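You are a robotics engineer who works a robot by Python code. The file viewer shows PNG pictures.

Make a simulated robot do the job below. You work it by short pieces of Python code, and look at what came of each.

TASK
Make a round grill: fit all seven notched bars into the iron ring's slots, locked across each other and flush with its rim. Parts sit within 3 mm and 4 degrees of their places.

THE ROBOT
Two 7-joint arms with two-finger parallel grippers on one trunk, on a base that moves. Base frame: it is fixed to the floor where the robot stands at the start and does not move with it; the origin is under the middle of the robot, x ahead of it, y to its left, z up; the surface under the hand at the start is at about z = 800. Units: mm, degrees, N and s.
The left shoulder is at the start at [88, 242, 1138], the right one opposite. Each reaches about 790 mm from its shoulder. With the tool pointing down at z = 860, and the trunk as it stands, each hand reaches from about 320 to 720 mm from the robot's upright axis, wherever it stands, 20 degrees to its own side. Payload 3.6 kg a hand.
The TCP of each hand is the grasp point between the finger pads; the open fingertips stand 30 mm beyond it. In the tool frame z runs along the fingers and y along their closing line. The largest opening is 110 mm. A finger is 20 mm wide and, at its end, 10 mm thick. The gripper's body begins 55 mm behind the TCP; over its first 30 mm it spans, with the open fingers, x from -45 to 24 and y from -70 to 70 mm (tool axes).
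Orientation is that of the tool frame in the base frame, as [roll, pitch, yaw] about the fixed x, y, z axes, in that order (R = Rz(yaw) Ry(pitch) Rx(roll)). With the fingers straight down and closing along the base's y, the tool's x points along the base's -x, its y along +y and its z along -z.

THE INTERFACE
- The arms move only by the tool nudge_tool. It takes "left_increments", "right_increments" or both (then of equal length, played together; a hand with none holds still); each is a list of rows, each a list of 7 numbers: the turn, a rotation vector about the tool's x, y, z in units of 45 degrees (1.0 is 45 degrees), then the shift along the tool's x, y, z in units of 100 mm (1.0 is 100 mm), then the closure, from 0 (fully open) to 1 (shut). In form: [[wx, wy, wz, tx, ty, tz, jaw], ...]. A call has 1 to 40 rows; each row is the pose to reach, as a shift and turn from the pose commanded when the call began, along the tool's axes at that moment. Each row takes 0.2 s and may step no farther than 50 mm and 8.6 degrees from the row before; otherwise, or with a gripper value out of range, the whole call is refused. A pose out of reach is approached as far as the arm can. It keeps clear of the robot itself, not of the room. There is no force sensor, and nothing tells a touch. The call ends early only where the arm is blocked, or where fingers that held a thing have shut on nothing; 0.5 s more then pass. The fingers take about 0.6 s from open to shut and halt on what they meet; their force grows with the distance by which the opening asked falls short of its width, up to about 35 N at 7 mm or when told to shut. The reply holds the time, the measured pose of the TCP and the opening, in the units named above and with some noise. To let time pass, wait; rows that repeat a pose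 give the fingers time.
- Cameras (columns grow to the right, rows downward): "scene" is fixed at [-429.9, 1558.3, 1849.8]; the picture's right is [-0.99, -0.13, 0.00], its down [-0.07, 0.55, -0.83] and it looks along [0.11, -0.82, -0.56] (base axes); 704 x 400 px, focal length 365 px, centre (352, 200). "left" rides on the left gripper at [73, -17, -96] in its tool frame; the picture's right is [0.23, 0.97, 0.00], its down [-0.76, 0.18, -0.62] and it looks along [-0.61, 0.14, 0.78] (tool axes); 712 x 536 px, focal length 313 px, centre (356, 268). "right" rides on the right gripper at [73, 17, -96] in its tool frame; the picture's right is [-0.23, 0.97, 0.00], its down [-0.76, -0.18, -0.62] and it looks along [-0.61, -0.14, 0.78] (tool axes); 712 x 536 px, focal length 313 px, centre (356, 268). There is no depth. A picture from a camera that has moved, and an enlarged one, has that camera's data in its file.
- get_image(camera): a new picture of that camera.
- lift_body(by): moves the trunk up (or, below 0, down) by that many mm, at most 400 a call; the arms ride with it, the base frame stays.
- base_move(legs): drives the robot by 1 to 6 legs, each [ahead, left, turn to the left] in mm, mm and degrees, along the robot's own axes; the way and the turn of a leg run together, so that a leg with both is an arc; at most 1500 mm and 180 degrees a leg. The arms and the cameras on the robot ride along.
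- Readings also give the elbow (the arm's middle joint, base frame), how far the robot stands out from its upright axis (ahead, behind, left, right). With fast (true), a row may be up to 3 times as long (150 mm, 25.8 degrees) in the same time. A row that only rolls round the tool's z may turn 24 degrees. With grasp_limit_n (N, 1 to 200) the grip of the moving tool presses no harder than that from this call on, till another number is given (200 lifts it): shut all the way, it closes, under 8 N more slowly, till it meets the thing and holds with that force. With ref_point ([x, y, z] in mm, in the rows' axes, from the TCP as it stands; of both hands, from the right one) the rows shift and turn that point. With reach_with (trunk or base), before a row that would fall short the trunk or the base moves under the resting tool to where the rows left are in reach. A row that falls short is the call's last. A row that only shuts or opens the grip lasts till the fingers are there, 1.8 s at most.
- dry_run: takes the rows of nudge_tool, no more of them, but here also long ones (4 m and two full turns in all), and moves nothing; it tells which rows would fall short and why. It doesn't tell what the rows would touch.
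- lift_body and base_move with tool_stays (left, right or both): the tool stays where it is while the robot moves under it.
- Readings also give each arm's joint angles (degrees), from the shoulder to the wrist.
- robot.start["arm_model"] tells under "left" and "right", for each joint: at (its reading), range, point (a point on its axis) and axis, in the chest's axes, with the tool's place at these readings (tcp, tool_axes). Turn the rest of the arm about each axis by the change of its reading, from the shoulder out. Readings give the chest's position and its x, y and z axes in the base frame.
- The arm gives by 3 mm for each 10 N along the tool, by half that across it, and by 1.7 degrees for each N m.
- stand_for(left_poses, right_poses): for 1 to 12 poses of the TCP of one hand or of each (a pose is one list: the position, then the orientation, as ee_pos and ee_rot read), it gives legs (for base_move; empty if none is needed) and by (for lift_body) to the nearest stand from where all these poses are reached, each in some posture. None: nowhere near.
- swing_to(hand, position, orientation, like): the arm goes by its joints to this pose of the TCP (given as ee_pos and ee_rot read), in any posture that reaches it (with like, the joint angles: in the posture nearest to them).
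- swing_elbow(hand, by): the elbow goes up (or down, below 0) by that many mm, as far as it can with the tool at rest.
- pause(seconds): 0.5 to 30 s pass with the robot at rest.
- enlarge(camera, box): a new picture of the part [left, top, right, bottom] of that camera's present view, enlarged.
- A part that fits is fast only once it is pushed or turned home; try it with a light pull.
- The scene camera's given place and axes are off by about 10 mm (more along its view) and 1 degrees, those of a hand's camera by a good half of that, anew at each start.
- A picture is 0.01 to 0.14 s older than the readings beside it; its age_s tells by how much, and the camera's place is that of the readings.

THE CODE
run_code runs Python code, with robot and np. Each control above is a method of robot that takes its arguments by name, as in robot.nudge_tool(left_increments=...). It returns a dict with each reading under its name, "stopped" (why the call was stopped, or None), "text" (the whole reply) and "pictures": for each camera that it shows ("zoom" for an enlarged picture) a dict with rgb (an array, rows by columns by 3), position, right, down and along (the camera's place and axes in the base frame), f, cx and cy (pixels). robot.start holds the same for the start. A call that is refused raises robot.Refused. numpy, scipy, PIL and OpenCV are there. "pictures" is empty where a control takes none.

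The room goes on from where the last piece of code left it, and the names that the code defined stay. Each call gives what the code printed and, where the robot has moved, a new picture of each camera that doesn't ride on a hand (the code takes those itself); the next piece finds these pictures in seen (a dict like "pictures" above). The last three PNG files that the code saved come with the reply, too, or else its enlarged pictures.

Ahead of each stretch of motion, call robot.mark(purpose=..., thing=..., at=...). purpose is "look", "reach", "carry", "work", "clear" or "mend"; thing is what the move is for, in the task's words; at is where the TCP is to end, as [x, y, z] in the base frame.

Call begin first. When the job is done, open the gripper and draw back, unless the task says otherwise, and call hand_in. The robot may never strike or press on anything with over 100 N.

Request:
begin()

```text
The code runs in /workdir/runs/start0.
clock: 0.0
left_ee_pos: [302.6, 441.4, 1134.3]
left_ee_rot: [-179.9, 0.1, -180.0]
left_opening: 110.0
left_joint angles: [35.4, 141.7, -21.3, 121.1, 163.9, -92.6, 32.2]
left_elbow: [16.2, 442.6, 1365.1]
right_ee_pos: [534.6, -354.1, 1157.0]
right_ee_rot: [180.0, -0.1, 180.0]
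right_opening: 110.1
right_joint angles: [126.5, 50.1, -90.5, 77.7, -136.3, 146.4, 151.0]
right_elbow: [288.4, -462.8, 1232.6]
trunk travel left (down, up): [-255.0, 508.0]
robot x, y, heading: [0.6, -2.3, -0.0]
stands out: [589.0, 270.0, 516.0, 526.0]
chest position: [69.8, -0.3, 1141.2]
chest axes: [[0.9815, 0.0, -0.1916], [0.0, 1.0, 0.0], [0.1916, 0.0, 0.9815]]
at 0 s; pictures: scene
```

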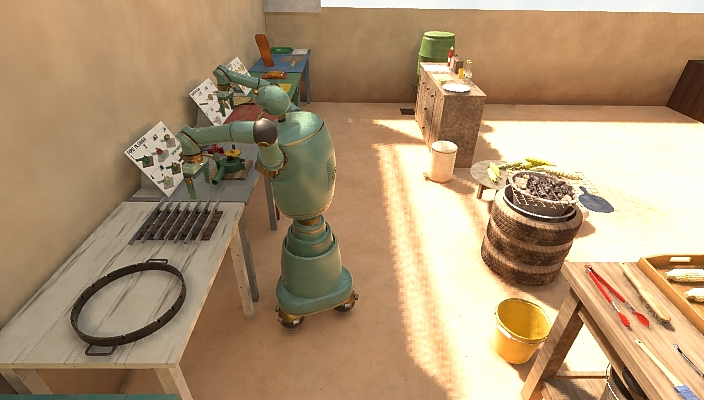

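```python
print(robot.start.keys())
print(robot.start['arm_model'])
from PIL import Image
def save(p,name):
    Image.fromarray(np.asarray(p['rgb']).astype(np.uint8)).save(name)
r=robot.enlarge(camera='scene',box=[110,180,250,260]); print(r['text']); z1=r['pictures']['zoom']; save(z1,'z1.png')
r=robot.enlarge(camera='scene',box=[50,245,210,365]); z2=r['pictures']['zoom']; save(z2,'z2.png')
r=robot.get_image(camera='left'); L0=r['pictures']['left']; save(L0,'l0.png')
print({k:v for k,v in L0.items() if k!='rgb'})
```

```text
dict_keys(['stopped', 'text', 'clock', 'left_ee_pos', 'left_ee_rot', 'left_opening', 'left_joint angles', 'left_elbow', 'right_ee_pos', 'right_ee_rot', 'right_opening', 'right_joint angles', 'right_elbow', 'trunk travel left (down, up)', 'robot x, y, heading', 'stands out', 'chest position', 'chest axes', 'pictures', 'arm_model'])
{'left': {'at': [35.39, 141.69, -21.26, 121.08, 163.86, -92.58, 32.16], 'range': [[-66.0, 170.0], [-23.0, 147.0], [-147.0, 147.0], [2.0, 144.0], [-164.0, 164.0], [-164.0, 164.0], [-172.0, 172.0]], 'point': [[19.4, 173.7, 0.2], [19.4, 241.7, 0.2], [-23.1, 299.7, 60.0], [-96.5, 443.4, 210.1], [-2.6, 456.1, 229.2], [192.6, 441.2, 224.4], [203.2, 441.1, 170.4]], 'axis': [[0.0, -1.0, 0.0], [0.815, 0.0, 0.5795], [0.4547, -0.6199, -0.6395], [0.0393, 0.7313, -0.6809], [-0.9968, 0.0764, 0.0245], [-0.5481, -0.7332, 0.4025], [-0.1929, 0.0007, 0.9812]], 'slides': [False, False, False, False, False, False, False], 'tcp': [229.3, 441.0, 38.0], 'tool_axes': [[-0.9812, -0.001, -0.1929], [-0.0008, 1.0, -0.0009], [0.1929, -0.0007, -0.9812]]}, 'right': {'at': [126.53, 50.13, -90.51, 77.65, -136.35, 146.36, 151.04], 'range': [[-66.0, 170.0], [-23.0, 147.0], [-147.0, 147.0], [2.0, 144.0], [-164.0, 164.0], [-164.0, 164.0], [-172.0, 172.0]], 'point':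 [[19.4, -173.7, 0.2], [19.4, -241.7, 0.2], [67.6, -313.6, 35.9], [198.2, -462.5, 132.4], [275.1, -445.8, 188.5], [415.6, -355.3, 290.6], [426.2, -355.3, 236.7]], 'axis': [[0.0, -1.0, 0.0], [0.5957, 0.0, -0.8032], [0.5149, -0.7675, 0.3818], [-0.5902, 0.0057, 0.8072], [0.7175, 0.462, 0.5213], [0.5074, 0.7577, -0.4104], [0.1916, 0.0001, -0.9815]], 'slides': [False, False, False, False, False, False, False], 'tcp': [452.0, -355.3, 104.2], 'tool_axes': [[-0.9815, 0.0001, -0.1916], [0.0001, 1.0, 0.0002], [0.1916, 0.0001, -0.9815]]}}
5.00 times; it has an f, cx and cy of its own
{'position': array([ 229.6,  424.6, 1229.6]), 'right': array([-0.2286,  0.9735, -0.0013]), 'down': array([0.7615, 0.1796, 0.6229]), 'along': array([ 0.6066,  0.1414, -0.7824]), 'f': 313.1, 'cx': 356.0, 'cy': 268.0, 'age_s': 0.08}
at 0 s; pictures: z1.png, z2.png, l0.png
```

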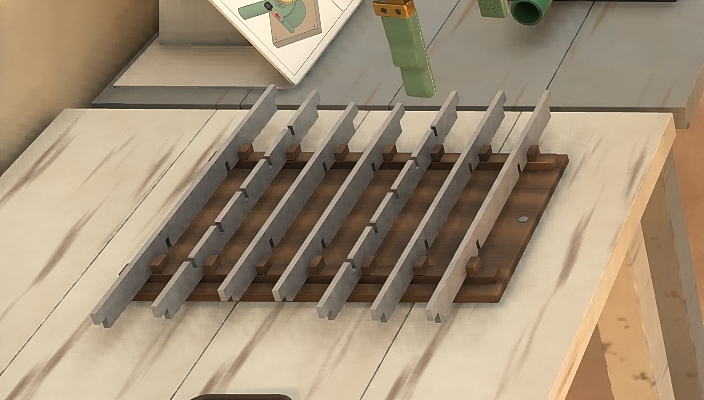

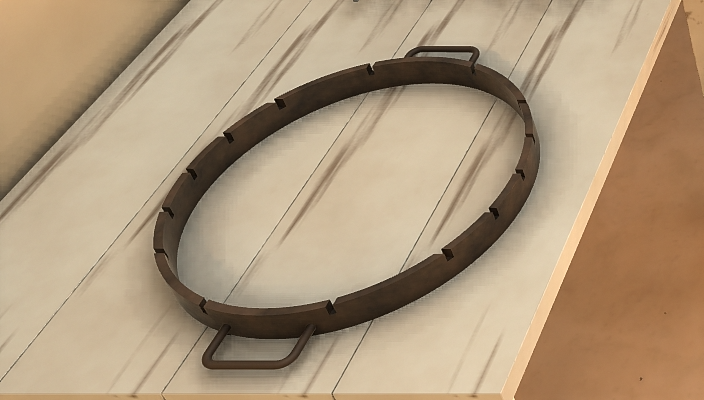

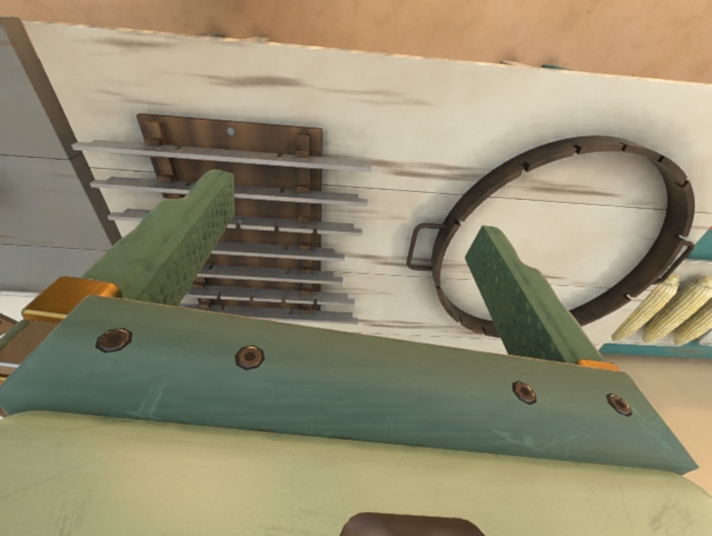

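```python
S0=robot.start['pictures']['scene']
print({k:v for k,v in S0.items() if k!='rgb'})
print({k:v for k,v in z1.items() if k!='rgb'}, z1['rgb'].shape)
def enl(cam,box,name=None):
    r=robot.enlarge(camera=cam,box=box); p=r['pictures']['zoom']
    if name: save(p,name)
    return p
za=enl('left',[60,100,380,340],'a.png')
zb=enl('left',[395,120,705,350],'b.png')
zc=enl('scene',[120,190,238,256],'c.png')
for p in (za,zb,zc): print({k:v for k,v in p.items() if k!='rgb'}, p['rgb'].shape)
```

```text
{'position': array([-429.9, 1558.3, 1849.8]), 'right': array([-0.9917, -0.1283,  0.    ]), 'down': array([-0.0714,  0.5515, -0.8311]), 'along': array([ 0.1066, -0.8242, -0.5561]), 'f': 365.4, 'cx': 352.0, 'cy': 200.0, 'age_s': 0.101}
{'position': array([-429.9, 1558.3, 1849.8]), 'right': array([-0.9917, -0.1283,  0.    ]), 'down': array([-0.0714,  0.5515, -0.8311]), 'along': array([ 0.1066, -0.8242, -0.5561]), 'f': 1827.0, 'cx': 1212.0, 'cy': 100.0, 'age_s': 0.101} (400, 704, 3)
{'position': array([ 229.6,  424.6, 1229.6]), 'right': array([-0.2286,  0.9735, -0.0013]), 'down': array([0.7615, 0.1796, 0.6229]), 'along': array([ 0.6066,  0.1414, -0.7824]), 'f': 696.6, 'cx': 658.6, 'cy': 374.8, 'age_s': 0.08} (536, 712, 3)
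{'position': array([ 229.6,  424.6, 1229.6]), 'right': array([-0.2286,  0.9735, -0.0013]), 'down': array([0.7615, 0.1796, 0.6229]), 'along': array([ 0.6066,  0.1414, -0.7824]), 'f': 719.1, 'cx': -89.6, 'cy': 343.8, 'age_s': 0.08} (536, 712, 3)
{'position': array([-429.9, 1558.3, 1849.8]), 'right': array([-0.9917, -0.1283,  0.    ]), 'down': array([-0.0714,  0.5515, -0.8311]), 'along': array([ 0.1066, -0.8242, -0.5561]), 'f': 2180.0, 'cx': 1384.1, 'cy': 62.8, 'age_s': 0.101} (400, 704, 3)
at 0 s; pictures: a.png, b.png, c.png
```

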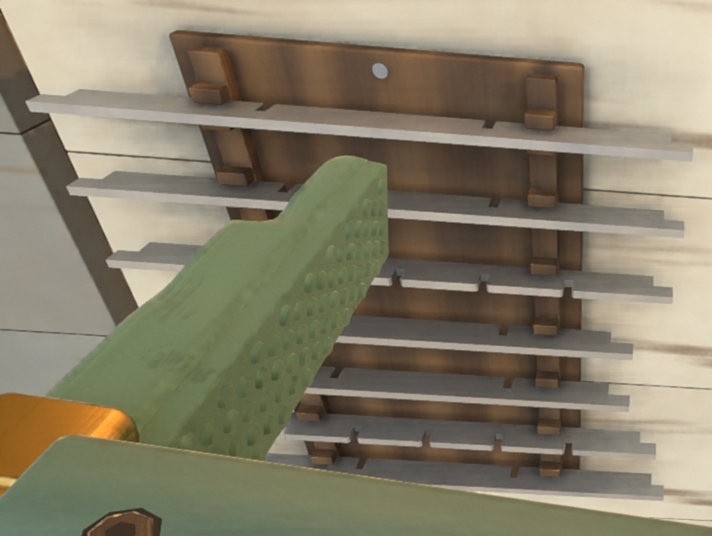

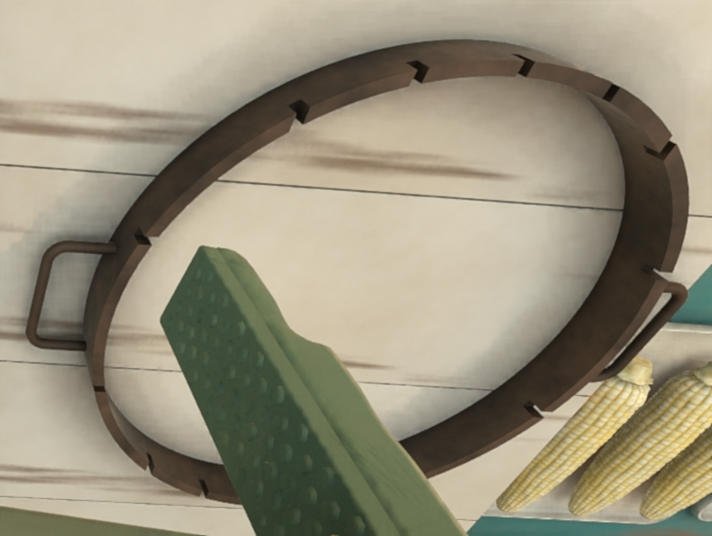

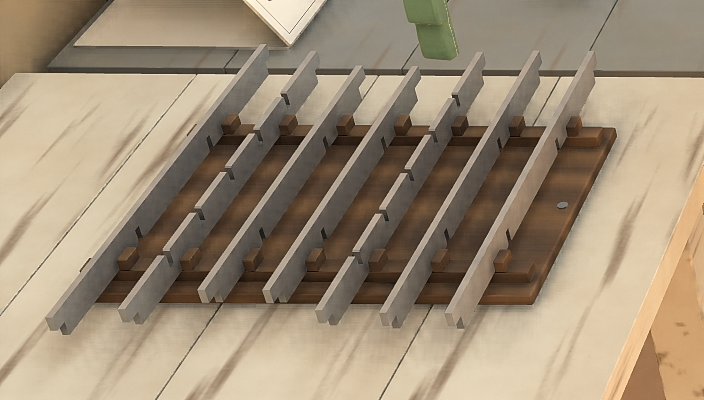

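```python
import cv2
from scipy.spatial.transform import Rotation as Rot
from scipy.optimize import least_squares
def ray(p,u,v):
    d=np.array(p['along'])+np.array(p['right'])*(u-p['cx'])/p['f']+np.array(p['down'])*(v-p['cy'])/p['f']
    return np.array(p['position'],float),d/np.linalg.norm(d)
def onz(p,u,v,z):
    o,d=ray(p,u,v); return o+d*(z-o[2])/d[2]
def proj(p,X):
    X=np.asarray(X,float)-p['position']
    w=X@p['along']
    return np.stack([p['cx']+p['f']*(X@p['right'])/w,p['cy']+p['f']*(X@p['down'])/w],-1)
def tri(obs):
    A=np.zeros((3,3));b=np.zeros(3)
    for p,u,v in obs:
        o,d=ray(p,u,v);M=np.eye(3)-np.outer(d,d);A+=M;b+=M@o
    X=np.linalg.solve(A,b)
    return X,[np.linalg.norm(np.cross(X-ray(p,u,v)[0],ray(p,u,v)[1])) for p,u,v in obs]
def ortho(p,x0,x1,y0,y1,z,s=2):
    # picture: up = +x, left = +y
    xs=np.arange(x1,x0,-1/s);ys=np.arange(y1,y0,-1/s)
    X,Y=np.meshgrid(xs,ys,indexing='ij')
    uv=proj(p,np.stack([X,Y,np.full_like(X,z)],-1)).astype(np.float32)
    return cv2.remap(np.asarray(p['rgb']).astype(np.uint8),uv[...,0]-.5,uv[...,1]-.5,cv2.INTER_CUBIC)
np.set_printoptions(precision=1,suppress=True)
pairs=[((474,67),(143,239)),((522,102),(300,117)),((531,136),(420,76)),((520,170),(523,73)),((493,208),(612,94)),((446,249),(662,150)),((330,302),(661,273)),((203,299),None),((370,64),(99,389)),((279,99),(147,470)),((228,133),(204,494)),((160,251),(541,414))]
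for a,b in pairs:
    if b: print(tri([(z2,*a),(zb,*b)]))
print('bars')
for a,b in [((590,51),(28,104)),((451,311),(692,157)),((535,51),(68,189)),((385,314),(683,231)),((479,53),(108,263)),((321,311),(672,298)),((269,290),(632,354)),((204,290),(629,406)),((124,310),(655,453)),((51,319),(662,495)),((616,128),(171,33)),((533,297),(584,65)),((562,205),(379,70))]:
    print(tri([(zc,*a),(za,*b)]))
Image.fromarray(np.hstack([ortho(z2,280,780,500,1000,835,1.4),ortho(zb,280,780,500,1000,835,1.4)])).save('o.png')
```

```text
(array([418.7, 615.6, 844.5]), [np.float64(2.989830419890103), np.float64(2.9898304198902577)])
(array([328.5, 665.1, 849.1]), [np.float64(4.863289010640349), np.float64(4.863289010640578)])
(array([293.2, 712.5, 850.1]), [np.float64(3.69809893174281), np.float64(3.6980989317427166)])
(array([279. , 761.2, 852.6]), [np.float64(3.3725803600450517), np.float64(3.3725803600450748)])
(array([278.1, 813.5, 854.5]), [np.float64(4.242306380476945), np.float64(4.242306380476971)])
(array([297.7, 866.5, 853.7]), [np.float64(4.189763220706612), np.float64(4.189763220706499)])
(array([367.5, 938.2, 854. ]), [np.float64(7.590049228775972), np.float64(7.590049228776039)])
(array([535.9, 633.6, 851.2]), [np.float64(2.9391171649915537), np.float64(2.9391171649914267)])
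(array([602.5, 700.5, 853.8]), [np.float64(1.3258014431125174), np.float64(1.3258014431123852)])
(array([619.1, 756.9, 855.4]), [np.float64(2.8678645687373234), np.float64(2.8678645687373985)])
(array([496.7, 938.4, 888.8]), [np.float64(34.39680522862695), np.float64(34.39680522862697)])
bars
(array([438.1, 104.7, 823.4]), [np.float64(3.4626033408155066), np.float64(3.4626033408155736)])
(array([369.2, 476.1, 852.9]), [np.float64(1.7539094412856555), np.float64(1.7539094412854581)])
(array([488.1, 109.7, 821.7]), [np.float64(1.2257531927845027), np.float64(1.2257531927843266)])
(array([415.3, 482.8, 850.5]), [np.float64(1.8891516273102489), np.float64(1.889151627310197)])
(array([533.4, 123.4, 825.3]), [np.float64(1.0445159050089377), np.float64(1.04451590500851)])
(array([461. , 487.2, 852. ]), [np.float64(1.2739769359198356), np.float64(1.2739769359200719)])
(array([509.5, 471.3, 852.9]), [np.float64(0.9325649942118716), np.float64(0.9325649942119112)])
(array([554.4, 478.5, 854.1]), [np.float64(0.760973418201871), np.float64(0.7609734182020355)])
(array([596.2, 507.2, 854.7]), [np.float64(1.2488344197311085), np.float64(1.2488344197311483)])
(array([640.5, 523.2, 855. ]), [np.float64(1.2613240022115393), np.float64(1.2613240022116976)])
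(array([388.3, 177.3, 798.7]), [np.float64(3.3441680451916054), np.float64(3.344168045191422)])
(array([347.8, 409. , 812.7]), [np.float64(3.263450264914806), np.float64(3.2634502649146384)])
(array([378.8, 294.8, 808.1]), [np.float64(3.4661470704977755), np.float64(3.4661470704980326)])
at 0 s; pictures: o.png
```

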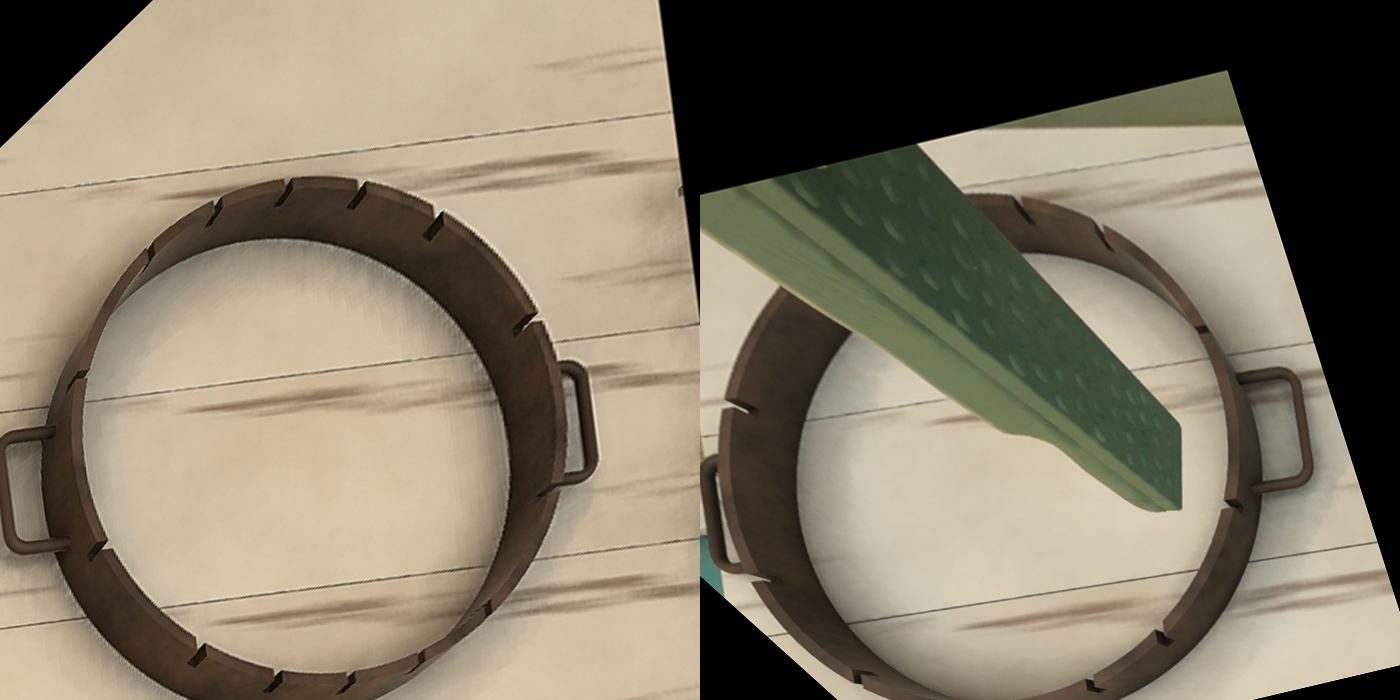

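```python
def mosaic(cam,box=None,k=4):
    W,H=(704,400) if cam=='scene' else (712,536)
    if box is None: box=[0,0,W,H]
    tw,th=W/k,H/k
    out=np.zeros((H*k,W*k,3),np.uint8)
    xs=list(np.arange(box[0],box[2],tw));ys=list(np.arange(box[1],box[3],th))
    P=[]
    for y in ys:
        for x in xs:
            x_=min(x,W-tw);y_=min(y,H-th)
            r=robot.enlarge(camera=cam,box=[int(x_),int(y_),int(x_+tw),int(y_+th)]);p=r['pictures']['zoom']
            ox=int(round(W/2*k-p['cx']));oy=int(round(H/2*k-p['cy']))
            assert abs(ox-x_*k)<0.6 and abs(oy-y_*k)<0.6,(ox,oy,x_,y_)
            out[oy:oy+H,ox:ox+W]=p['rgb'];P.append(p)
    m={kk:np.mean([p[kk] for p in P],0) for kk in ('position','right','down','along','f')}
    m.update(rgb=out,cx=W/2*k,cy=H/2*k,cam=cam,sd=np.std([p['position'] for p in P],0))
    return m,r
import time
t=time.time()
ML0,r=mosaic('left',[0,0,712,402]);print(time.time()-t, r.keys(), r['text'])
print({k:v for k,v in ML0.items() if k!='rgb'})
MS0,r=mosaic('scene',[0,100,352,400])
Image.fromarray(MS0['rgb'][400:,:1408]).save('a.png')
Image.fromarray(ML0['rgb'][:1608]).resize((1424,804)).save('b.png')
r=robot.get_image(camera='right');R0=r['pictures']['right'];save(R0,'c.png');print(r['text'])
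```

```text
8.578903675079346 dict_keys(['stopped', 'text', '4.00 times; it has an f, cx and cy of its own', 'pictures']) 4.00 times; it has an f, cx and cy of its own
{'position': array([ 229.6,  424.6, 1229.6]), 'right': array([-0.2,  1. , -0. ]), 'down': array([0.8, 0.2, 0.6]), 'along': array([ 0.6,  0.1, -0.8]), 'f': np.float64(1252.2999999999997), 'cx': 1424.0, 'cy': 1072.0, 'cam': 'left', 'sd': array([0., 0., 0.])}
taken
at 0 s; pictures: a.png, b.png, c.png
```

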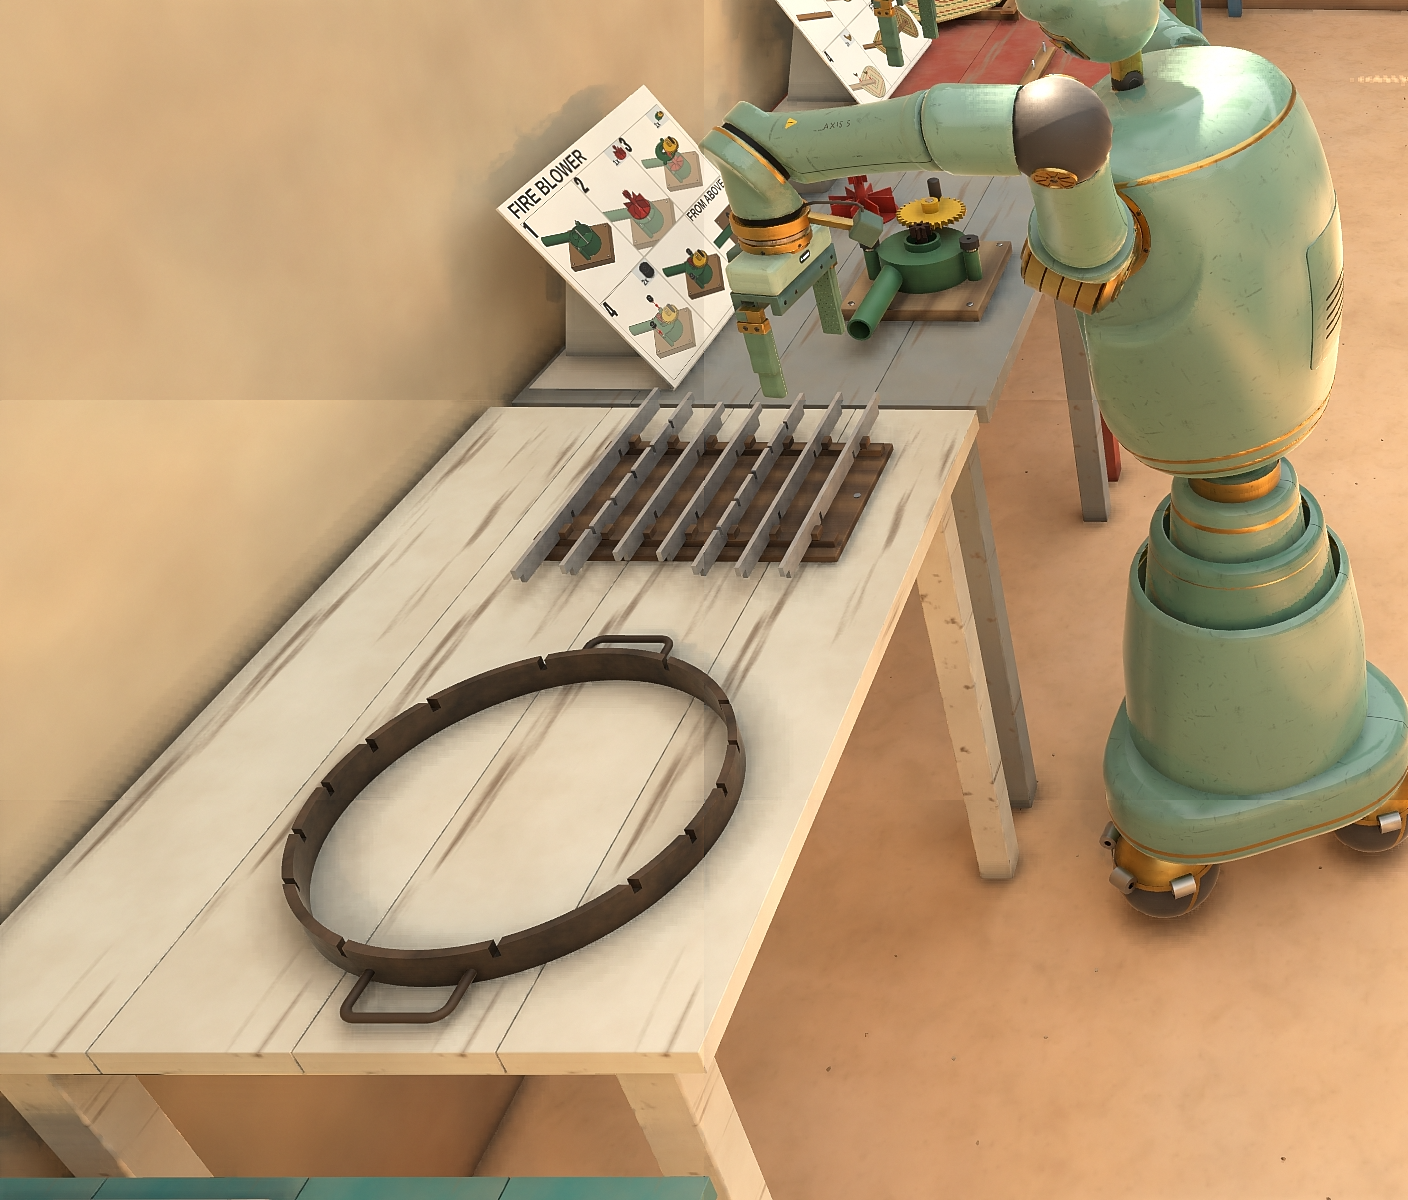

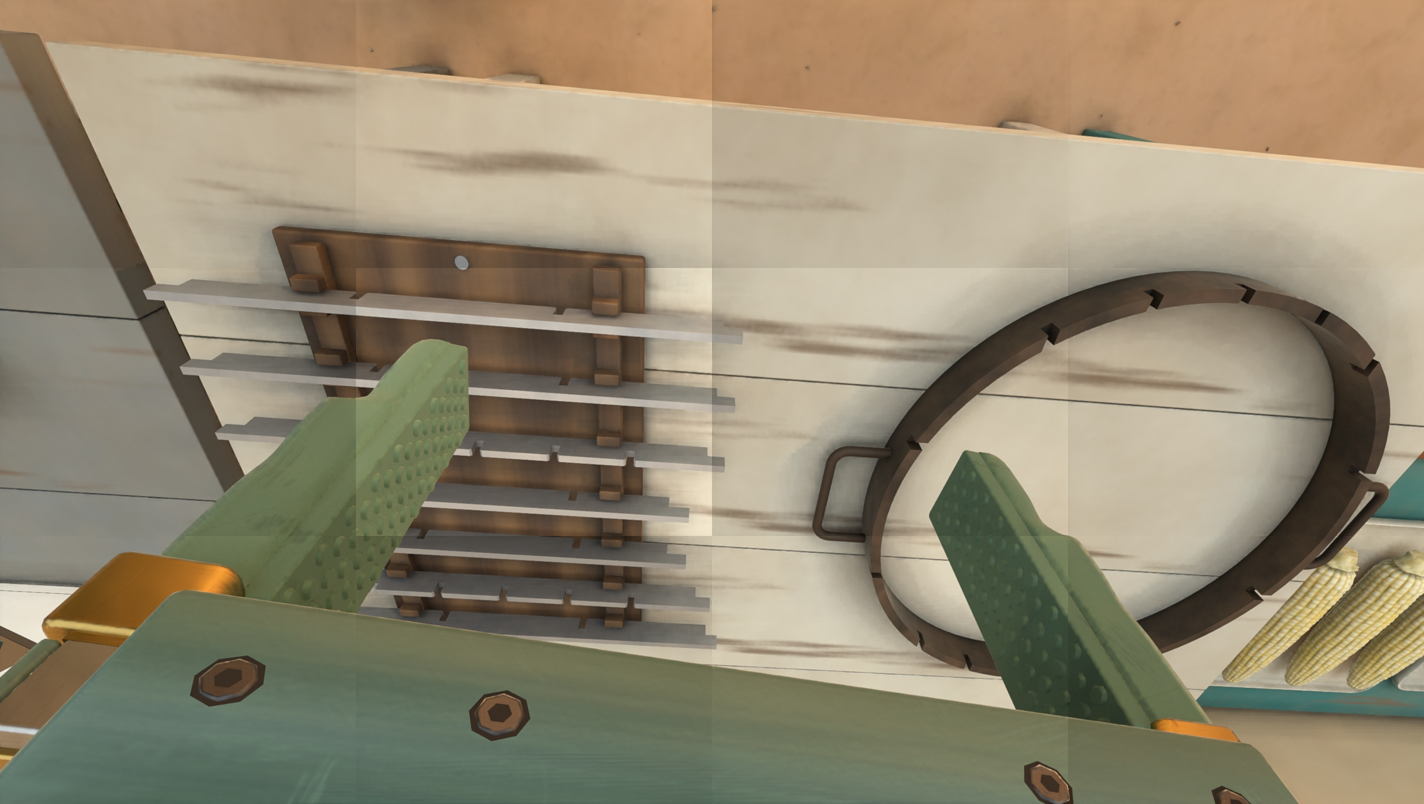

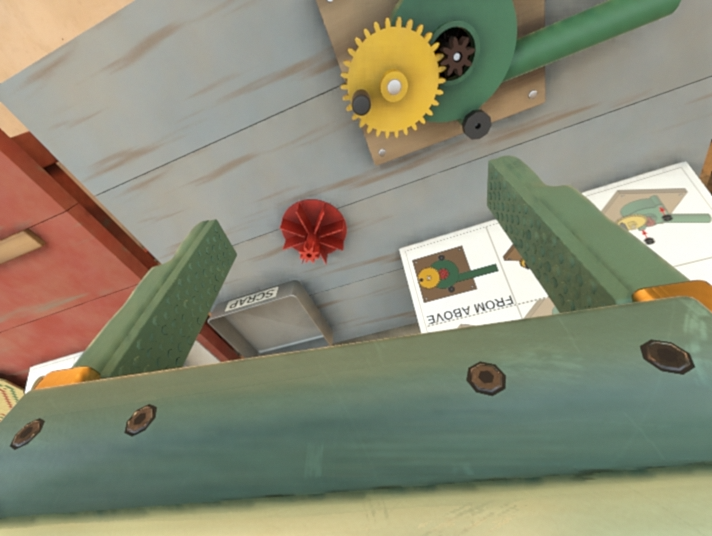

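```python
np.set_printoptions(precision=2,suppress=True)
for u,v in [(48,43),(712,103),(1420,168)]: print('edge L',onz(ML0,2*u,2*v,800))
for u,v in [(976,412),(702,1052),(490,408)]: print('edge S',onz(MS0,u,v+400,800))
for u,v in [(1010,878),(1170,915)]: print('floor',onz(MS0,u,v+400,0))
print('poster',onz(MS0,675,388+400,800))
AM=robot.start['arm_model']['left']
def fk_chest(q):
    R=np.eye(3);t=np.zeros(3);pts=[]
    for i in range(7):
        p=np.array(AM['point'][i]);a=np.array(AM['axis'][i]);a=a/np.linalg.norm(a)
        pts.append(R@p+t)
        Ri=Rot.from_rotvec(a*np.radians(q[i]-AM['at'][i])).as_matrix()
        t=R@(p-Ri@p)+t;R=R@Ri
    return R@np.array(AM['tcp'])+t,R@np.array(AM['tool_axes']).T,np.array(pts)
st=robot.start
Cp=np.array(st['chest position']);CR=np.array(st['chest axes']).T
p,R,pts=fk_chest(st['left_joint angles']);print(Cp+CR@p,CR@R,pts@CR.T+Cp)
def down(yaw): return Rot.from_euler('xyz',[180,0,yaw],degrees=True).as_matrix()
print(down(180))
for yaw in (98,-82):
    poses=[[400,295,860,180,0,yaw],[680,335,860,180,0,yaw],[400,770,860,180,0,yaw],[520,790,860,180,0,yaw],[470,680,860,180,0,188],[440,880,860,180,0,188],[440,880,960,180,0,188]]
    print(robot.stand_for(left_poses=poses)['text'])
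```

```text
edge L [313.88  75.79 800.  ]
edge L [257.93 430.69 800.  ]
edge L [192.46 849.21 800.  ]
edge S [314.43 100.41 800.  ]
edge S [197.34 973.61 800.  ]
edge S [935.27 171.55 800.  ]
floor [359.47 197.82   0.  ]
floor [ 99.42 231.35  -0.  ]
poster [725.5   97.38 800.  ]
[ 301.91  440.65 1134.42] [[-1. -0.  0.]
 [-0.  1. -0.]
 [-0. -0. -1.]] [[  88.88  173.4  1137.68]
 [  88.88  241.4  1137.68]
 [  58.61  299.39 1204.52]
 [  15.28  443.07 1365.91]
 [ 111.1   455.81 1366.61]
 [ 301.76  440.97 1324.4 ]
 [ 301.77  440.83 1269.37]]
[[-1.  0.  0.]
 [ 0.  1.  0.]
 [ 0.  0. -1.]]
legs: [[75.0, 225.0, 0.0], [0.0, 0.0, -15.0]]
by: 0.0
legs: [[75.0, 225.0, 0.0], [0.0, 0.0, -15.0]]
by: 0.0
at 0 s; pictures: scene
```

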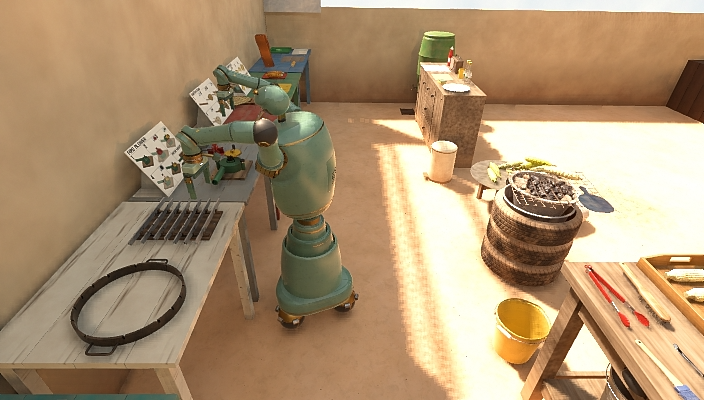

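```python
LIM=np.array(AM['range'])
AX=np.array(AM['axis']);AX/=np.linalg.norm(AX,axis=1)[:,None];PT=np.array(AM['point']);AT=np.array(AM['at'])
KK=[np.array([[0,-a[2],a[1]],[a[2],0,-a[0]],[-a[1],a[0],0]]) for a in AX];K2=[k@k for k in KK]
TC=np.array(AM['tcp']);TA=np.array(AM['tool_axes']).T
def fk(q):
    R=np.eye(3);t=np.zeros(3);th=np.radians(q-AT)
    for i in range(7):
        Ri=np.eye(3)+np.sin(th[i])*KK[i]+(1-np.cos(th[i]))*K2[i]
        t=R@(PT[i]-Ri@PT[i])+t;R=R@Ri
    return R@TC+t,R@TA
def ik(p,R,base,q0,dz=0):
    B=Rot.from_euler('z',base[2],degrees=True).as_matrix()
    cp=B@Cp+np.array([base[0],base[1],dz]);cr=B@CR
    pl=cr.T@(np.array(p)-cp);Rl=cr.T@R
    mid=LIM.mean(1);hw=(LIM[:,1]-LIM[:,0])/2
    def f(q):
        a,b=fk(q)
        return np.r_[a-pl,200*(b-Rl).ravel(),2*((q-mid)/hw)**3]
    s=least_squares(f,np.clip(q0,LIM[:,0]+.1,LIM[:,1]-.1),bounds=(LIM[:,0],LIM[:,1]),max_nfev=60)
    return s.x,np.linalg.norm(s.fun[:12]),np.min(np.minimum(s.x-LIM[:,0],LIM[:,1]-s.x))
np.set_printoptions(precision=0,suppress=True,linewidth=200)
q0=np.array(st['left_joint angles'])
for base in [(0,300,0),(-20,380,0),(0,330,-15)]:
  for yaw in (98,278):
    print(base,yaw)
    q=q0
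    for p,y in [([495,305,950],yaw),([400,295,860],yaw),([680,335,860],yaw),([400,770,860],yaw),([520,790,860],yaw),([470,680,860],188),([440,880,860],188)]:
        q,e,m=ik(p,down(y),base,q);print('  ',p,y,q,round(e,1),round(m))
```

```text
(0, 300, 0) 98
   [495, 305, 950] 98 [-66. 147.  77. 111. 120. -82.  18.] 100.1 0
   [400, 295, 860] 98 [-66. 147.  64. 126. 105. -68.  28.] 111.2 0
   [680, 335, 860] 98 [-66. 147.  63.  92. 115. -61. -10.] 177.4 0
   [400, 770, 860] 98 [-22. 104.   7. 109. 113. -72. -39.] 0.0 35
   [520, 790, 860] 98 [-54. 124.  31.  77. 134. -68. -57.] 0.0 12
   [470, 680, 860] 188 [-46. 125.  28. 104. 119. -62.  60.] 0.0 20
   [440, 880, 860] 188 [-39. 108.  18.  81. 129. -71.  24.] 0.0 27
(0, 300, 0) 278
   [495, 305, 950] 278 [-63. 147.  68. 103. 129. -71. 172.] 125.2 0
   [400, 295, 860] 278 [-66. 147.  58. 113. 121. -56. 172.] 143.6 0
   [680, 335, 860] 278 [-66. 147.  63.  92. 115. -61. 170.] 177.4 0
   [400, 770, 860] 278 [-21. 111.   0. 109. 115. -62. 137.] 0.0 35
   [520, 790, 860] 278 [-53. 125.  29.  77. 135. -66. 122.] 0.0 13
   [470, 680, 860] 188 [-46. 125.  28. 104. 119. -62.  60.] 0.0 20
   [440, 880, 860] 188 [-39. 108.  18.  81. 129. -71.  24.] 0.0 27
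(-20, 380, 0) 98
   [495, 305, 950] 98 [-66. 147.  77. 112. 117. -74.  17.] 169.1 0
   [400, 295, 860] 98 [-66. 147.  67. 124. 105. -62.  25.] 178.2 0
   [680, 335, 860] 98 [-66. 147.  65.  95. 112. -57.  -7.] 239.5 0
   [400, 770, 860] 98 [-37. 117.  19. 115. 112. -63. -26.] 0.0 29
   [520, 790, 860] 98 [-57. 130.  36.  83. 131. -67. -44.] 0.0 9
   [470, 680, 860] 188 [-54. 134.  38. 104. 118. -64.  72.] 0.0 12
   [440, 880, 860] 188 [-41. 114.  20.  92. 125. -66.  38.] 0.0 25
(-20, 380, 0) 278
   [495, 305, 950] 278 [-66. 147.  72. 104. 125. -66. 172.] 183.9 0
   [400, 295, 860] 278 [-66. 147.  61. 114. 120. -52. 172.] 198.1 0
   [680, 335, 860] 278 [-66. 147.  65.  95. 112. -57. 172.] 239.5 0
   [400, 770, 860] 278 [-34. 123.  12. 115. 113. -56. 151.] 0.0 21
   [520, 790, 860] 278 [-55. 132.  33.  83. 132. -65. 134.] 0.0 11
   [470, 680, 860] 188 [-54. 134.  38. 104. 118. -64.  72.] 0.0 12
   [440, 880, 860] 188 [-41. 114.  20.  92. 125. -66.  38.] 0.0 25
(0, 330, -15) 98
   [495, 305, 950] 98 [-66. 147.  75. 107. 125. -92.  33.] 20.6 0
   [400, 295, 860] 98 [-66. 147.  61. 125. 106. -72.  43.] 51.4 0
   [680, 335, 860] 98 [-66. 147.  56.  81. 124. -68.  -6.] 82.7 0
   [400, 770, 860] 98 [ -36.   55.   50.  120.  111. -123.  -22.] 0.0 24
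   [520, 790, 860] 98 [ -11.   80.   16.   93.  112. -102.  -35.] 0.0 51
   [470, 680, 860] 188 [ -17.   79.   18.  118.  109. -103.   79.] 0.0 26
   [440, 880, 860] 188 [ -28.   61.   50.   93.  109. -121.   45.] 0.0 38
(0, 330, -15) 278
   [495, 305, 950] 278 [-46. 147.  45. 106. 140. -61. 172.] 88.2 0
   [400, 295, 860] 278 [-54. 147.  41. 115. 130. -45. 172.] 124.6 0
   [680, 335, 860] 278 [-66. 147.  56.  81. 124. -67. 172.] 82.9 0
   [400, 770, 860] 278 [ -41.   58.   51.  120.  110. -118.  156.] 0.0 16
   [520, 790, 860] 278 [-17.  83.  19.  93. 113. -97. 143.] 0.0 29
   [470, 680, 860] 188 [ -17.   79.   18.  118.  109. -103.   79.] 0.0 26
   [440, 880, 860] 188 [ -28.   61.   50.   93.  109. -121.   45.] 0.0 38
at 0 s; pictures: none, as the robot has not moved
```

```python
rng=np.random.default_rng(0)
base=(0,300,0)
sols=[]
for i in range(40):
    q,e,m=ik([495,400,900],down(98),base,rng.uniform(LIM[:,0],LIM[:,1]))
    if e<.5 and not any(np.abs(q-s).max()<10 for s in sols): sols.append(q);print(q,round(m))
def elbow(q,base):
    B=Rot.from_euler('z',base[2],degrees=True).as_matrix()
    return B@(Cp+CR@fk_chest(q)[2][3])+np.array([base[0],base[1],0])
for s in sols:
  for yaw in (98,278):
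    print(s,yaw)
    q=s.copy()
    if yaw==278: q[6]=(q[6]+360)%360-180
    for p,y in [([495,305,950],yaw),([400,295,860],yaw),([680,335,860],yaw),([400,770,860],yaw),([520,790,860],yaw),([470,680,860],188),([440,880,860],188)]:
        q,e,m=ik(p,down(y),base,q);print('  ',p,y,q,round(e,1),round(m),elbow(q,base))
```

```text
[ 102.   28. -100.   99.  119.  -97.   19.] 45
[ 100.   28.  -98.   99. -122.   99.  139.] 33
[ 64.  18. -49.  99. 161. 164.  84.] 0
[ 111.   25. -112.   99.  121.  -84.   14.] 35
[ 102.   28. -100.   99.  119.  -97.   19.] 98
   [495, 305, 950] 98 [ 101.   12.  -90.   89.  126. -110.   30.] 0.0 35 [ 400.  578. 1138.]
   [400, 295, 860] 98 [  90.   13.  -95.  106.  110. -104.   45.] 0.0 36 [ 393.  583. 1075.]
   [680, 335, 860] 98 [ 91. -14. -80.  11. 105. -97. -28.] 24.5 9 [ 382.  439. 1093.]
   [400, 770, 860] 98 [  85.   35.   51.    2.   -0. -121.  -78.] 170.2 0 [ 328.  737. 1088.]
   [520, 790, 860] 98 [  89.   29.   47.    2.   -6. -110.  -77.] 79.4 0 [ 350.  710. 1103.]
   [470, 680, 860] 188 [  88.   19.   52.    2.   -8. -119.   28.] 154.5 0 [ 373.  664. 1090.]
   [440, 880, 860] 188 [  87.   42.   50.    2.   -4. -111.   -1.] 87.5 0 [ 302.  768. 1102.]
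[ 102.   28. -100.   99.  119.  -97.   19.] 278
   [495, 305, 950] 278 [  93.   11.  -79.   89.  124. -122. -144.] 0.0 28 [ 398.  575. 1100.]
   [400, 295, 860] 278 [  85.   13.  -89.  106.  110. -112. -133.] 0.0 36 [ 387.  584. 1051.]
   [680, 335, 860] 278 [  79.   -1.  -56.   51.   90. -123. -172.] 70.3 0 [ 384.  510. 1037.]
   [400, 770, 860] 278 [  17.   51.    8.  112.  130. -164. -172.] 26.8 0 [139. 787. 950.]
   [520, 790, 860] 278 [  46.   47.  -14.   89.  124. -164. -172.] 67.5 0 [237. 765. 976.]
   [470, 680, 860] 188 [  77.   52.  -77.  138.  141. -164. -172.] 233.4 0 [ 288.  768. 1054.]
   [440, 880, 860] 188 [  87.   67. -101.  141.  128. -164. -172.] 337.5 0 [ 230.  818. 1097.]
[ 100.   28.  -98.   99. -122.   99.  139.] 98
   [495, 305, 950] 98 [ 107.   12.  -97.   89. -116.  102.  143.] 0.0 29 [ 399.  577. 1165.]
   [400, 295, 860] 98 [  89.   13.  -94.  106. -137.  106.  159.] 0.0 13 [ 392.  584. 1070.]
   [680, 335, 860] 98 [  93.  -14.  -94.   11. -118.   95.   95.] 24.6 9 [ 382.  439. 1094.]
   [400, 770, 860] 98 [  86.   36. -101.    2. -110.  119.   22.] 170.1 0 [ 347.  703. 1063.]
   [520, 790, 860] 98 [  90.   30.  -99.    2. -110.  108.   34.] 79.4 0 [ 366.  675. 1079.]
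   [470, 680, 860] 188 [  89.   20. -103.    2. -113.  118.  130.] 154.5 0 [ 383.  624. 1067.]
   [440, 880, 860] 188 [  88.   44.  -97.    2. -108.  109.  110.] 87.5 0 [ 325.  738. 1077.]
[ 100.   28.  -98.   99. -122.   99.  139.] 278
   [495, 305, 950] 278 [ 111.   11. -102.   89. -109.   96.  -35.] 0.0 34 [ 397.  573. 1185.]
   [400, 295, 860] 278 [ 102.   11. -108.  106. -119.   87.  -11.] 0.0 34 [ 401.  571. 1137.]
   [680, 335, 860] 278 [  93.  -14.  -96.   11. -116.   94.  -85.] 24.6 9 [ 382.  439. 1094.]
   [400, 770, 860] 278 [  86.   36. -102.    2. -110.  119. -158.] 170.2 0 [ 347.  703. 1063.]
   [520, 790, 860] 278 [  90.   30.  -99.    2. -110.  108. -146.] 79.4 0 [ 366.  675. 1079.]
   [470, 680, 860] 188 [ 101.   68. -106.  104. -120.   88. -162.] 0.0 10 [ 230.  821. 1130.]
   [440, 880, 860] 188 [ 132.   78. -147.   93. -113.   72. -172.] 59.6 0 [ 170.  843. 1158.]
[ 64.  18. -49.  99. 161. 164.  84.] 98
   [495, 305, 950] 98 [ 75.   4. -55.  89. 164. 164.  92.] 4.5 0 [ 376.  538. 1013.]
   [400, 295, 860] 98 [ 57.   6. -61. 106. 155. 164. 102.] 0.0 0 [325. 548. 931.]
   [680, 335, 860] 98 [ 87. -19.  -2.  11. 145. 103.  85.] 24.6 4 [ 382.  439. 1093.]
   [400, 770, 860] 98 [ 86.  34.  79.   2.  69. 120.  20.] 170.1 0 [ 323.  741. 1079.]
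   [520, 790, 860] 98 [ 90.  29.  75.   2.  76. 109.  32.] 79.3 0 [ 346.  715. 1094.]
   [470, 680, 860] 188 [ 61. -22.  56. 104.  66. 145.  66.] 0.0 1 [328. 445. 959.]
   [440, 880, 860] 188 [ 91.   5.  95.  81.  67. 101.  70.] 0.0 28 [ 393.  597. 1084.]
[ 64.  18. -49.  99. 161. 164.  84.] 278
   [495, 305, 950] 278 [ 75.   4. -55.  89. 164. 164. -88.] 4.5 0 [ 376.  538. 1013.]
   [400, 295, 860] 278 [ 58.   6. -61. 106. 156. 163. -76.] 0.0 1 [326. 549. 933.]
   [680, 335, 860] 278 [ 87. -19.   1.  11. 142. 103. -95.] 24.6 4 [ 382.  439. 1093.]
   [400, 770, 860] 278 [  86.   34.   80.    2.   68.  120. -160.] 170.2 0 [ 323.  741. 1078.]
   [520, 790, 860] 278 [  90.   29.   75.    2.   75.  109. -148.] 79.4 0 [ 346.  715. 1093.]
   [470, 680, 860] 188 [  82.    4.  147.    2.  -10.   90. -172.] 250.1 0 [ 374.  579. 1013.]
   [440, 880, 860] 188 [ 170.   54.  147.  107.  -74.   26. -172.] 91.9 0 [ 173.  803. 1288.]
[ 111.   25. -112.   99.  121.  -84.   14.] 98
   [495, 305, 950] 98 [ 101.   12.  -90.   89.  126. -110.   30.] 0.0 35 [ 400.  578. 1138.]
   [400, 295, 860] 98 [  90.   13.  -95.  106.  110. -104.   45.] 0.0 36 [ 393.  583. 1075.]
   [680, 335, 860] 98 [ 91. -14. -79.  11. 104. -97. -28.] 24.5 9 [ 382.  439. 1093.]
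   [400, 770, 860] 98 [  85.   35.   49.    2.    2. -121.  -77.] 170.2 0 [ 329.  737. 1089.]
   [520, 790, 860] 98 [  89.   29.   43.    2.   -2. -110.  -77.] 79.4 0 [ 351.  709. 1104.]
   [470, 680, 860] 188 [  88.   19.   52.    2.   -7. -119.   28.] 154.5 0 [ 373.  664. 1090.]
   [440, 880, 860] 188 [  87.   42.   50.    2.   -4. -111.   -1.] 87.5 0 [ 302.  768. 1102.]
[ 111.   25. -112.   99.  121.  -84.   14.] 278
   [495, 305, 950] 278 [  93.   11.  -79.   89.  124. -122. -144.] 0.0 28 [ 398.  575. 1100.]
   [400, 295, 860] 278 [  85.   13.  -89.  106.  110. -112. -133.] 0.0 36 [ 387.  584. 1051.]
   [680, 335, 860] 278 [  79.   -1.  -56.   51.   90. -123. -172.] 70.3 0 [ 384.  510. 1037.]
   [400, 770, 860] 278 [  17.   51.    8.  112.  130. -164. -172.] 26.8 0 [139. 787. 950.]
   [520, 790, 860] 278 [  46.   47.  -14.   89.  124. -164. -172.] 67.5 0 [237. 765. 976.]
   [470, 680, 860] 188 [  77.   52.  -77.  138.  141. -164. -172.] 233.4 0 [ 288.  768. 1054.]
   [440, 880, 860] 188 [  87.   67. -101.  141.  128. -164. -172.] 337.5 0 [ 230.  818. 1097.]
at 0 s; pictures: none, as the robot has not moved
```

```python
qg=np.array([102.,28,-100,99,119,-97,19])
for base in [(0,240,0),(20,260,-8),(20,300,-12),(30,330,-20),(0,300,-20)]:
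  for yaw in (98,278):
    print(base,yaw)
    for p,y in [([495,305,1000],yaw),([395,295,855],yaw),([670,340,855],yaw),([670,340,930],yaw),([400,770,855],yaw),([520,790,855],yaw),([470,680,855],188 if yaw==98 else 368),([440,880,855],188 if yaw==98 else 368),([440,880,855],8 if yaw==98 else 188)]:
        q=qg.copy();q[6]=(q[6]+y-98+180)%360-180
        q,e,m=ik(p,down(y),base,q);print('  ',p,y,q,round(e,1),round(m),elbow(q,base))
```

```text
.  88. -38.  99. 112. -90. -45.] 0.0 45 [ 121.  793. 1120.]
   [520, 790, 855] 98 [  71.   64.  -61.   65.  111. -104.  -52.] 0.0 53 [ 234.  751. 1071.]
   [470, 680, 855] 188 [  70.   72.  -68.   98.  111. -100.   63.] 0.0 46 [ 198.  770. 1084.]
   [440, 880, 855] 188 [  55.   76.  -48.   64.  113. -101.   24.] 0.0 51 [ 171.  778. 1081.]
   [440, 880, 855] 8 [  48.   73.  -35.   64.  110. -105. -154.] 0.1 18 [ 171.  776. 1068.]
(0, 240, 0) 278
   [495, 305, 1000] 278 [ 100.   22.  -79.   96.  134. -125. -144.] 0.0 28 [ 390.  570. 1139.]
   [395, 295, 855] 278 [  83.   24.  -89.  115.  109. -111. -135.] 0.0 29 [ 371.  583. 1047.]
   [670, 340, 855] 278 [  74.    4.  -45.   58.   90. -134. -172.] 61.0 0 [ 376.  482. 1012.]
   [670, 340, 930] 278 [  78.   -2.  -31.   52.   90. -148. -172.] 35.9 0 [ 386.  455. 1041.]
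   [400, 770, 855] 278 [  17.   55.   10.  107.  132. -164. -172.] 64.4 0 [137. 741. 969.]
   [520, 790, 855] 278 [  46.   51.  -13.   87.  125. -164. -172.] 104.3 0 [227. 719. 988.]
   [470, 680, 855] 368 [  65.   72.  -62.   98.  110. -103. -116.] 0.0 46 [ 196.  769. 1076.]
   [440, 880, 855] 368 [  48.   73.  -35.   64.  110. -105. -154.] 0.1 18 [ 171.  776. 1068.]
   [440, 880, 855] 188 [  55.   76.  -48.   64.  113. -101.   24.] 0.0 51 [ 171.  778. 1081.]
(20, 260, -8) 98
   [495, 305, 1000] 98 [ 111.   32.  -93.  108.  134. -109.   37.] 0.0 30 [ 434.  588. 1186.]
   [395, 295, 855] 98 [  89.   31.  -96.  125.  107. -104.   54.] 0.0 19 [ 434.  580. 1074.]
   [670, 340, 855] 98 [  84.   19.  -73.   57.  105. -109.   -3.] 0.0 42 [ 442.  518. 1055.]
   [670, 340, 930] 98 [  93.   21.  -78.   60.  118. -116.    3.] 0.0 44 [ 450.  528. 1103.]
   [400, 770, 855] 98 [ 49. 107. -69. 109. 113. -69. -51.] 0.0 35 [ 153.  795. 1194.]
   [520, 790, 855] 98 [ 43.  82. -41.  81. 114. -96. -49.] 0.0 50 [ 235.  783. 1097.]
   [470, 680, 855] 188 [ 33.  89. -39. 110. 109. -89.  64.] 0.0 34 [ 215.  791. 1124.]
   [440, 880, 855] 188 [ 56.  97. -70.  78. 123. -79.  19.] 0.0 41 [ 184.  797. 1152.]
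   [440, 880, 855] 8 [  75.   97.  -86.   78.  121.  -82. -160.] 0.0 12 [ 180.  798. 1142.]
(20, 260, -8) 278
   [495, 305, 1000] 278 [ 103.   32.  -83.  108.  135. -120. -137.] 0.0 29 [ 438.  586. 1153.]
   [395, 295, 855] 278 [  85.   31.  -92.  125.  107. -108. -125.] 0.0 19 [ 429.  582. 1058.]
   [670, 340, 855] 278 [  68.   11.  -37.   63.   90. -138. -172.] 18.9 0 [417. 488. 989.]
   [670, 340, 930] 278 [  83.   16.  -55.   60.  108. -133. -171.] 0.0 1 [ 444.  510. 1059.]
   [400, 770, 855] 278 [ 170.  127. -143.  117.  135. -164. -172.] 58.5 0 [138. 750. 968.]
   [520, 790, 855] 278 [  24.   57.    9.   95.  128. -164. -172.] 85.4 0 [243. 738. 980.]
   [470, 680, 855] 368 [  26.   89.  -31.  110.  109.  -89. -116.] 0.0 34 [ 214.  791. 1123.]
   [440, 880, 855] 368 [  75.   97.  -86.   78.  121.  -82. -160.] 0.0 12 [ 180.  798. 1142.]
   [440, 880, 855] 188 [ 56.  97. -70.  78. 123. -79.  19.] 0.0 41 [ 184.  797. 1152.]
(20, 300, -12) 98
   [495, 305, 1000] 98 [ 111.   31.  -93.  107.  134. -109.   41.] 0.0 30 [ 458.  592. 1186.]
   [395, 295, 855] 98 [  89.   28.  -97.  123.  107. -104.   59.] 0.0 21 [ 458.  576. 1074.]
   [670, 340, 855] 98 [  84.   20.  -74.   59.  106. -109.    2.] 0.0 43 [ 459.  538. 1055.]
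   [670, 340, 930] 98 [  93.   22.  -79.   63.  118. -116.    8.] 0.0 45 [ 467.  546. 1104.]
   [400, 770, 855] 98 [ 49. 112. -73. 117. 109. -63. -45.] 0.0 27 [ 171.  821. 1215.]
   [520, 790, 855] 98 [ 33.  91. -40.  91. 116. -85. -45.] 0.0 48 [ 246.  818. 1135.]
   [470, 680, 855] 188 [ 24.  96. -35. 117. 108. -80.  68.] 0.0 27 [ 242.  819. 1156.]
   [440, 880, 855] 188 [ 61. 105. -80.  89. 121. -73.  23.] 0.0 42 [ 186.  827. 1174.]
   [440, 880, 855] 8 [  85.  104.  -96.   89.  118.  -81. -153.] 0.0 19 [ 174.  830. 1149.]
(20, 300, -12) 278
   [495, 305, 1000] 278 [ 104.   31.  -85.  107.  135. -118. -133.] 0.0 29 [ 461.  591. 1157.]
   [395, 295, 855] 278 [  86.   28.  -93.  123.  107. -108. -120.] 0.0 21 [ 455.  578. 1060.]
   [670, 340, 855] 278 [  69.   12.  -40.   62.   90. -133. -172.] 7.2 0 [435. 507. 994.]
   [670, 340, 930] 278 [  84.   19.  -58.   63.  110. -132. -166.] 0.0 6 [ 461.  531. 1061.]
   [400, 770, 855] 278 [ 165.  132. -138.  121.  134. -164. -172.] 39.8 0 [145. 772. 955.]
   [520, 790, 855] 278 [  15.   55.   18.   99.  128. -164. -172.] 63.2 0 [249. 765. 969.]
   [470, 680, 855] 368 [  32.   95.  -43.  117.  108.  -82. -111.] 0.0 27 [ 240.  820. 1151.]
   [440, 880, 855] 368 [  85.  104.  -96.   89.  118.  -81. -153.] 0.0 19 [ 174.  830. 1149.]
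   [440, 880, 855] 188 [ 61. 105. -80.  89. 121. -73.  23.] 0.0 42 [ 186.  827. 1174.]
(30, 330, -20) 98
   [495, 305, 1000] 98 [ 112.   38.  -94.  114.  134. -109.   49.] 0.0 30 [ 498.  594. 1188.]
   [395, 295, 855] 98 [  89.   32.  -97.  127.  106. -104.   68.] 0.0 17 [ 501.  563. 1074.]
   [670, 340, 855] 98 [  83.   33.  -77.   73.  109. -108.   11.] 0.0 55 [ 496.  571. 1059.]
   [670, 340, 930] 98 [  94.   34.  -82.   76.  121. -113.   16.] 0.0 43 [ 504.  577. 1110.]
   [400, 770, 855] 98 [ 47. 124. -83. 125. 105. -49. -47.] 0.0 19 [ 210.  815. 1259.]
   [520, 790, 855] 98 [ 54. 106. -73. 101. 117. -71. -48.] 0.0 41 [ 270.  827. 1186.]
   [470, 680, 855] 188 [ 40. 108. -61. 125. 103. -65.  69.] 0.0 19 [ 278.  820. 1210.]
   [440, 880, 855] 188 [ 67. 118. -93.  98. 121. -65.  21.] 0.0 29 [ 202.  833. 1202.]
   [440, 880, 855] 8 [  97.  120. -106.   98.  114.  -84. -150.] 0.0 22 [ 169.  839. 1139.]
(30, 330, -20) 278
   [495, 305, 1000] 278 [ 107.   38.  -87.  114.  135. -115. -127.] 0.0 29 [ 501.  593. 1166.]
   [395, 295, 855] 278 [  86.   32.  -95.  127.  106. -106. -112.] 0.0 17 [ 498.  565. 1065.]
   [670, 340, 855] 278 [  74.   29.  -59.   73.  104. -121. -166.] 0.0 6 [ 485.  561. 1020.]
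   [670, 340, 930] 278 [  83.   31.  -62.   76.  117. -129. -157.] 0.0 15 [ 498.  566. 1065.]
   [400, 770, 855] 278 [ 152.  141. -123.  128.  135. -164. -172.] 37.4 0 [148. 775. 953.]
   [520, 790, 855] 278 [ 170.  128. -137.  109.  132. -164. -172.] 53.0 0 [244. 784. 966.]
   [470, 680, 855] 368 [  47.  107.  -66.  125.  103.  -68. -110.] 0.0 19 [ 272.  824. 1200.]
   [440, 880, 855] 368 [  97.  120. -106.   98.  114.  -84. -150.] 0.0 22 [ 169.  839. 1139.]
   [440, 880, 855] 188 [ 67. 118. -93.  98. 121. -65.  21.] 0.0 29 [ 202.  833. 1202.]
(0, 300, -20) 98
   [495, 305, 1000] 98 [ 112.   43.  -93.  112.  134. -111.   43.] 0.0 30 [ 461.  592. 1182.]
   [395, 295, 855] 98 [  87.   39.  -94.  127.  106. -104.   60.] 0.0 17 [ 462.  575. 1072.]
   [670, 340, 855] 98 [  82.   33.  -73.   66.  108. -108.    3.] 0.0 56 [ 465.  544. 1057.]
   [670, 340, 930] 98 [  93.   35.  -79.   69.  120. -115.    9.] 0.0 44 [ 473.  552. 1106.]
   [400, 770, 855] 98 [ 54. 120. -84. 115. 112. -56. -53.] 0.0 27 [ 182.  794. 1234.]
   [520, 790, 855] 98 [ 56. 101. -72.  89. 120. -76. -53.] 0.0 44 [ 257.  795. 1166.]
   [470, 680, 855] 188 [ 43. 106. -62. 116. 109. -68.  61.] 0.0 28 [ 251.  792. 1197.]
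   [440, 880, 855] 188 [ 74. 112. -95.  86. 124. -72.  18.] 0.0 35 [ 193.  806. 1177.]
   [440, 880, 855] 8 [ 104.  114. -109.   86.  116.  -89. -155.] 0.0 17 [ 170.  809. 1123.]
(0, 300, -20) 278
   [495, 305, 1000] 278 [ 105.   43.  -85.  112.  135. -118. -132.] 0.0 29 [ 464.  591. 1157.]
   [395, 295, 855] 278 [  84.   39.  -91.  127.  107. -107. -119.] 0.0 17 [ 459.  577. 1061.]
   [670, 340, 855] 278 [  65.   22.  -34.   66.   92. -135. -172.] 0.3 0 [440. 505. 985.]
   [670, 340, 930] 278 [  81.   31.  -55.   69.  113. -133. -164.] 0.0 8 [ 466.  536. 1058.]
   [400, 770, 855] 278 [ 155.  135. -125.  120.  135. -164. -172.] 52.7 0 [147. 756. 963.]
   [520, 790, 855] 278 [ 170.  124. -137.  104.  134. -164. -172.] 80.7 0 [224. 763. 983.]
   [470, 680, 855] 368 [  53.  105.  -70.  116.  108.  -72. -118.] 0.0 28 [ 245.  796. 1184.]
   [440, 880, 855] 368 [ 104.  114. -109.   86.  116.  -89. -155.] 0.0 17 [ 170.  809. 1123.]
   [440, 880, 855] 188 [ 74. 112. -95.  86. 124. -72.  18.] 0.0 35 [ 193.  806. 1177.]
at 0 s; pictures: none, as the robot has not moved
```

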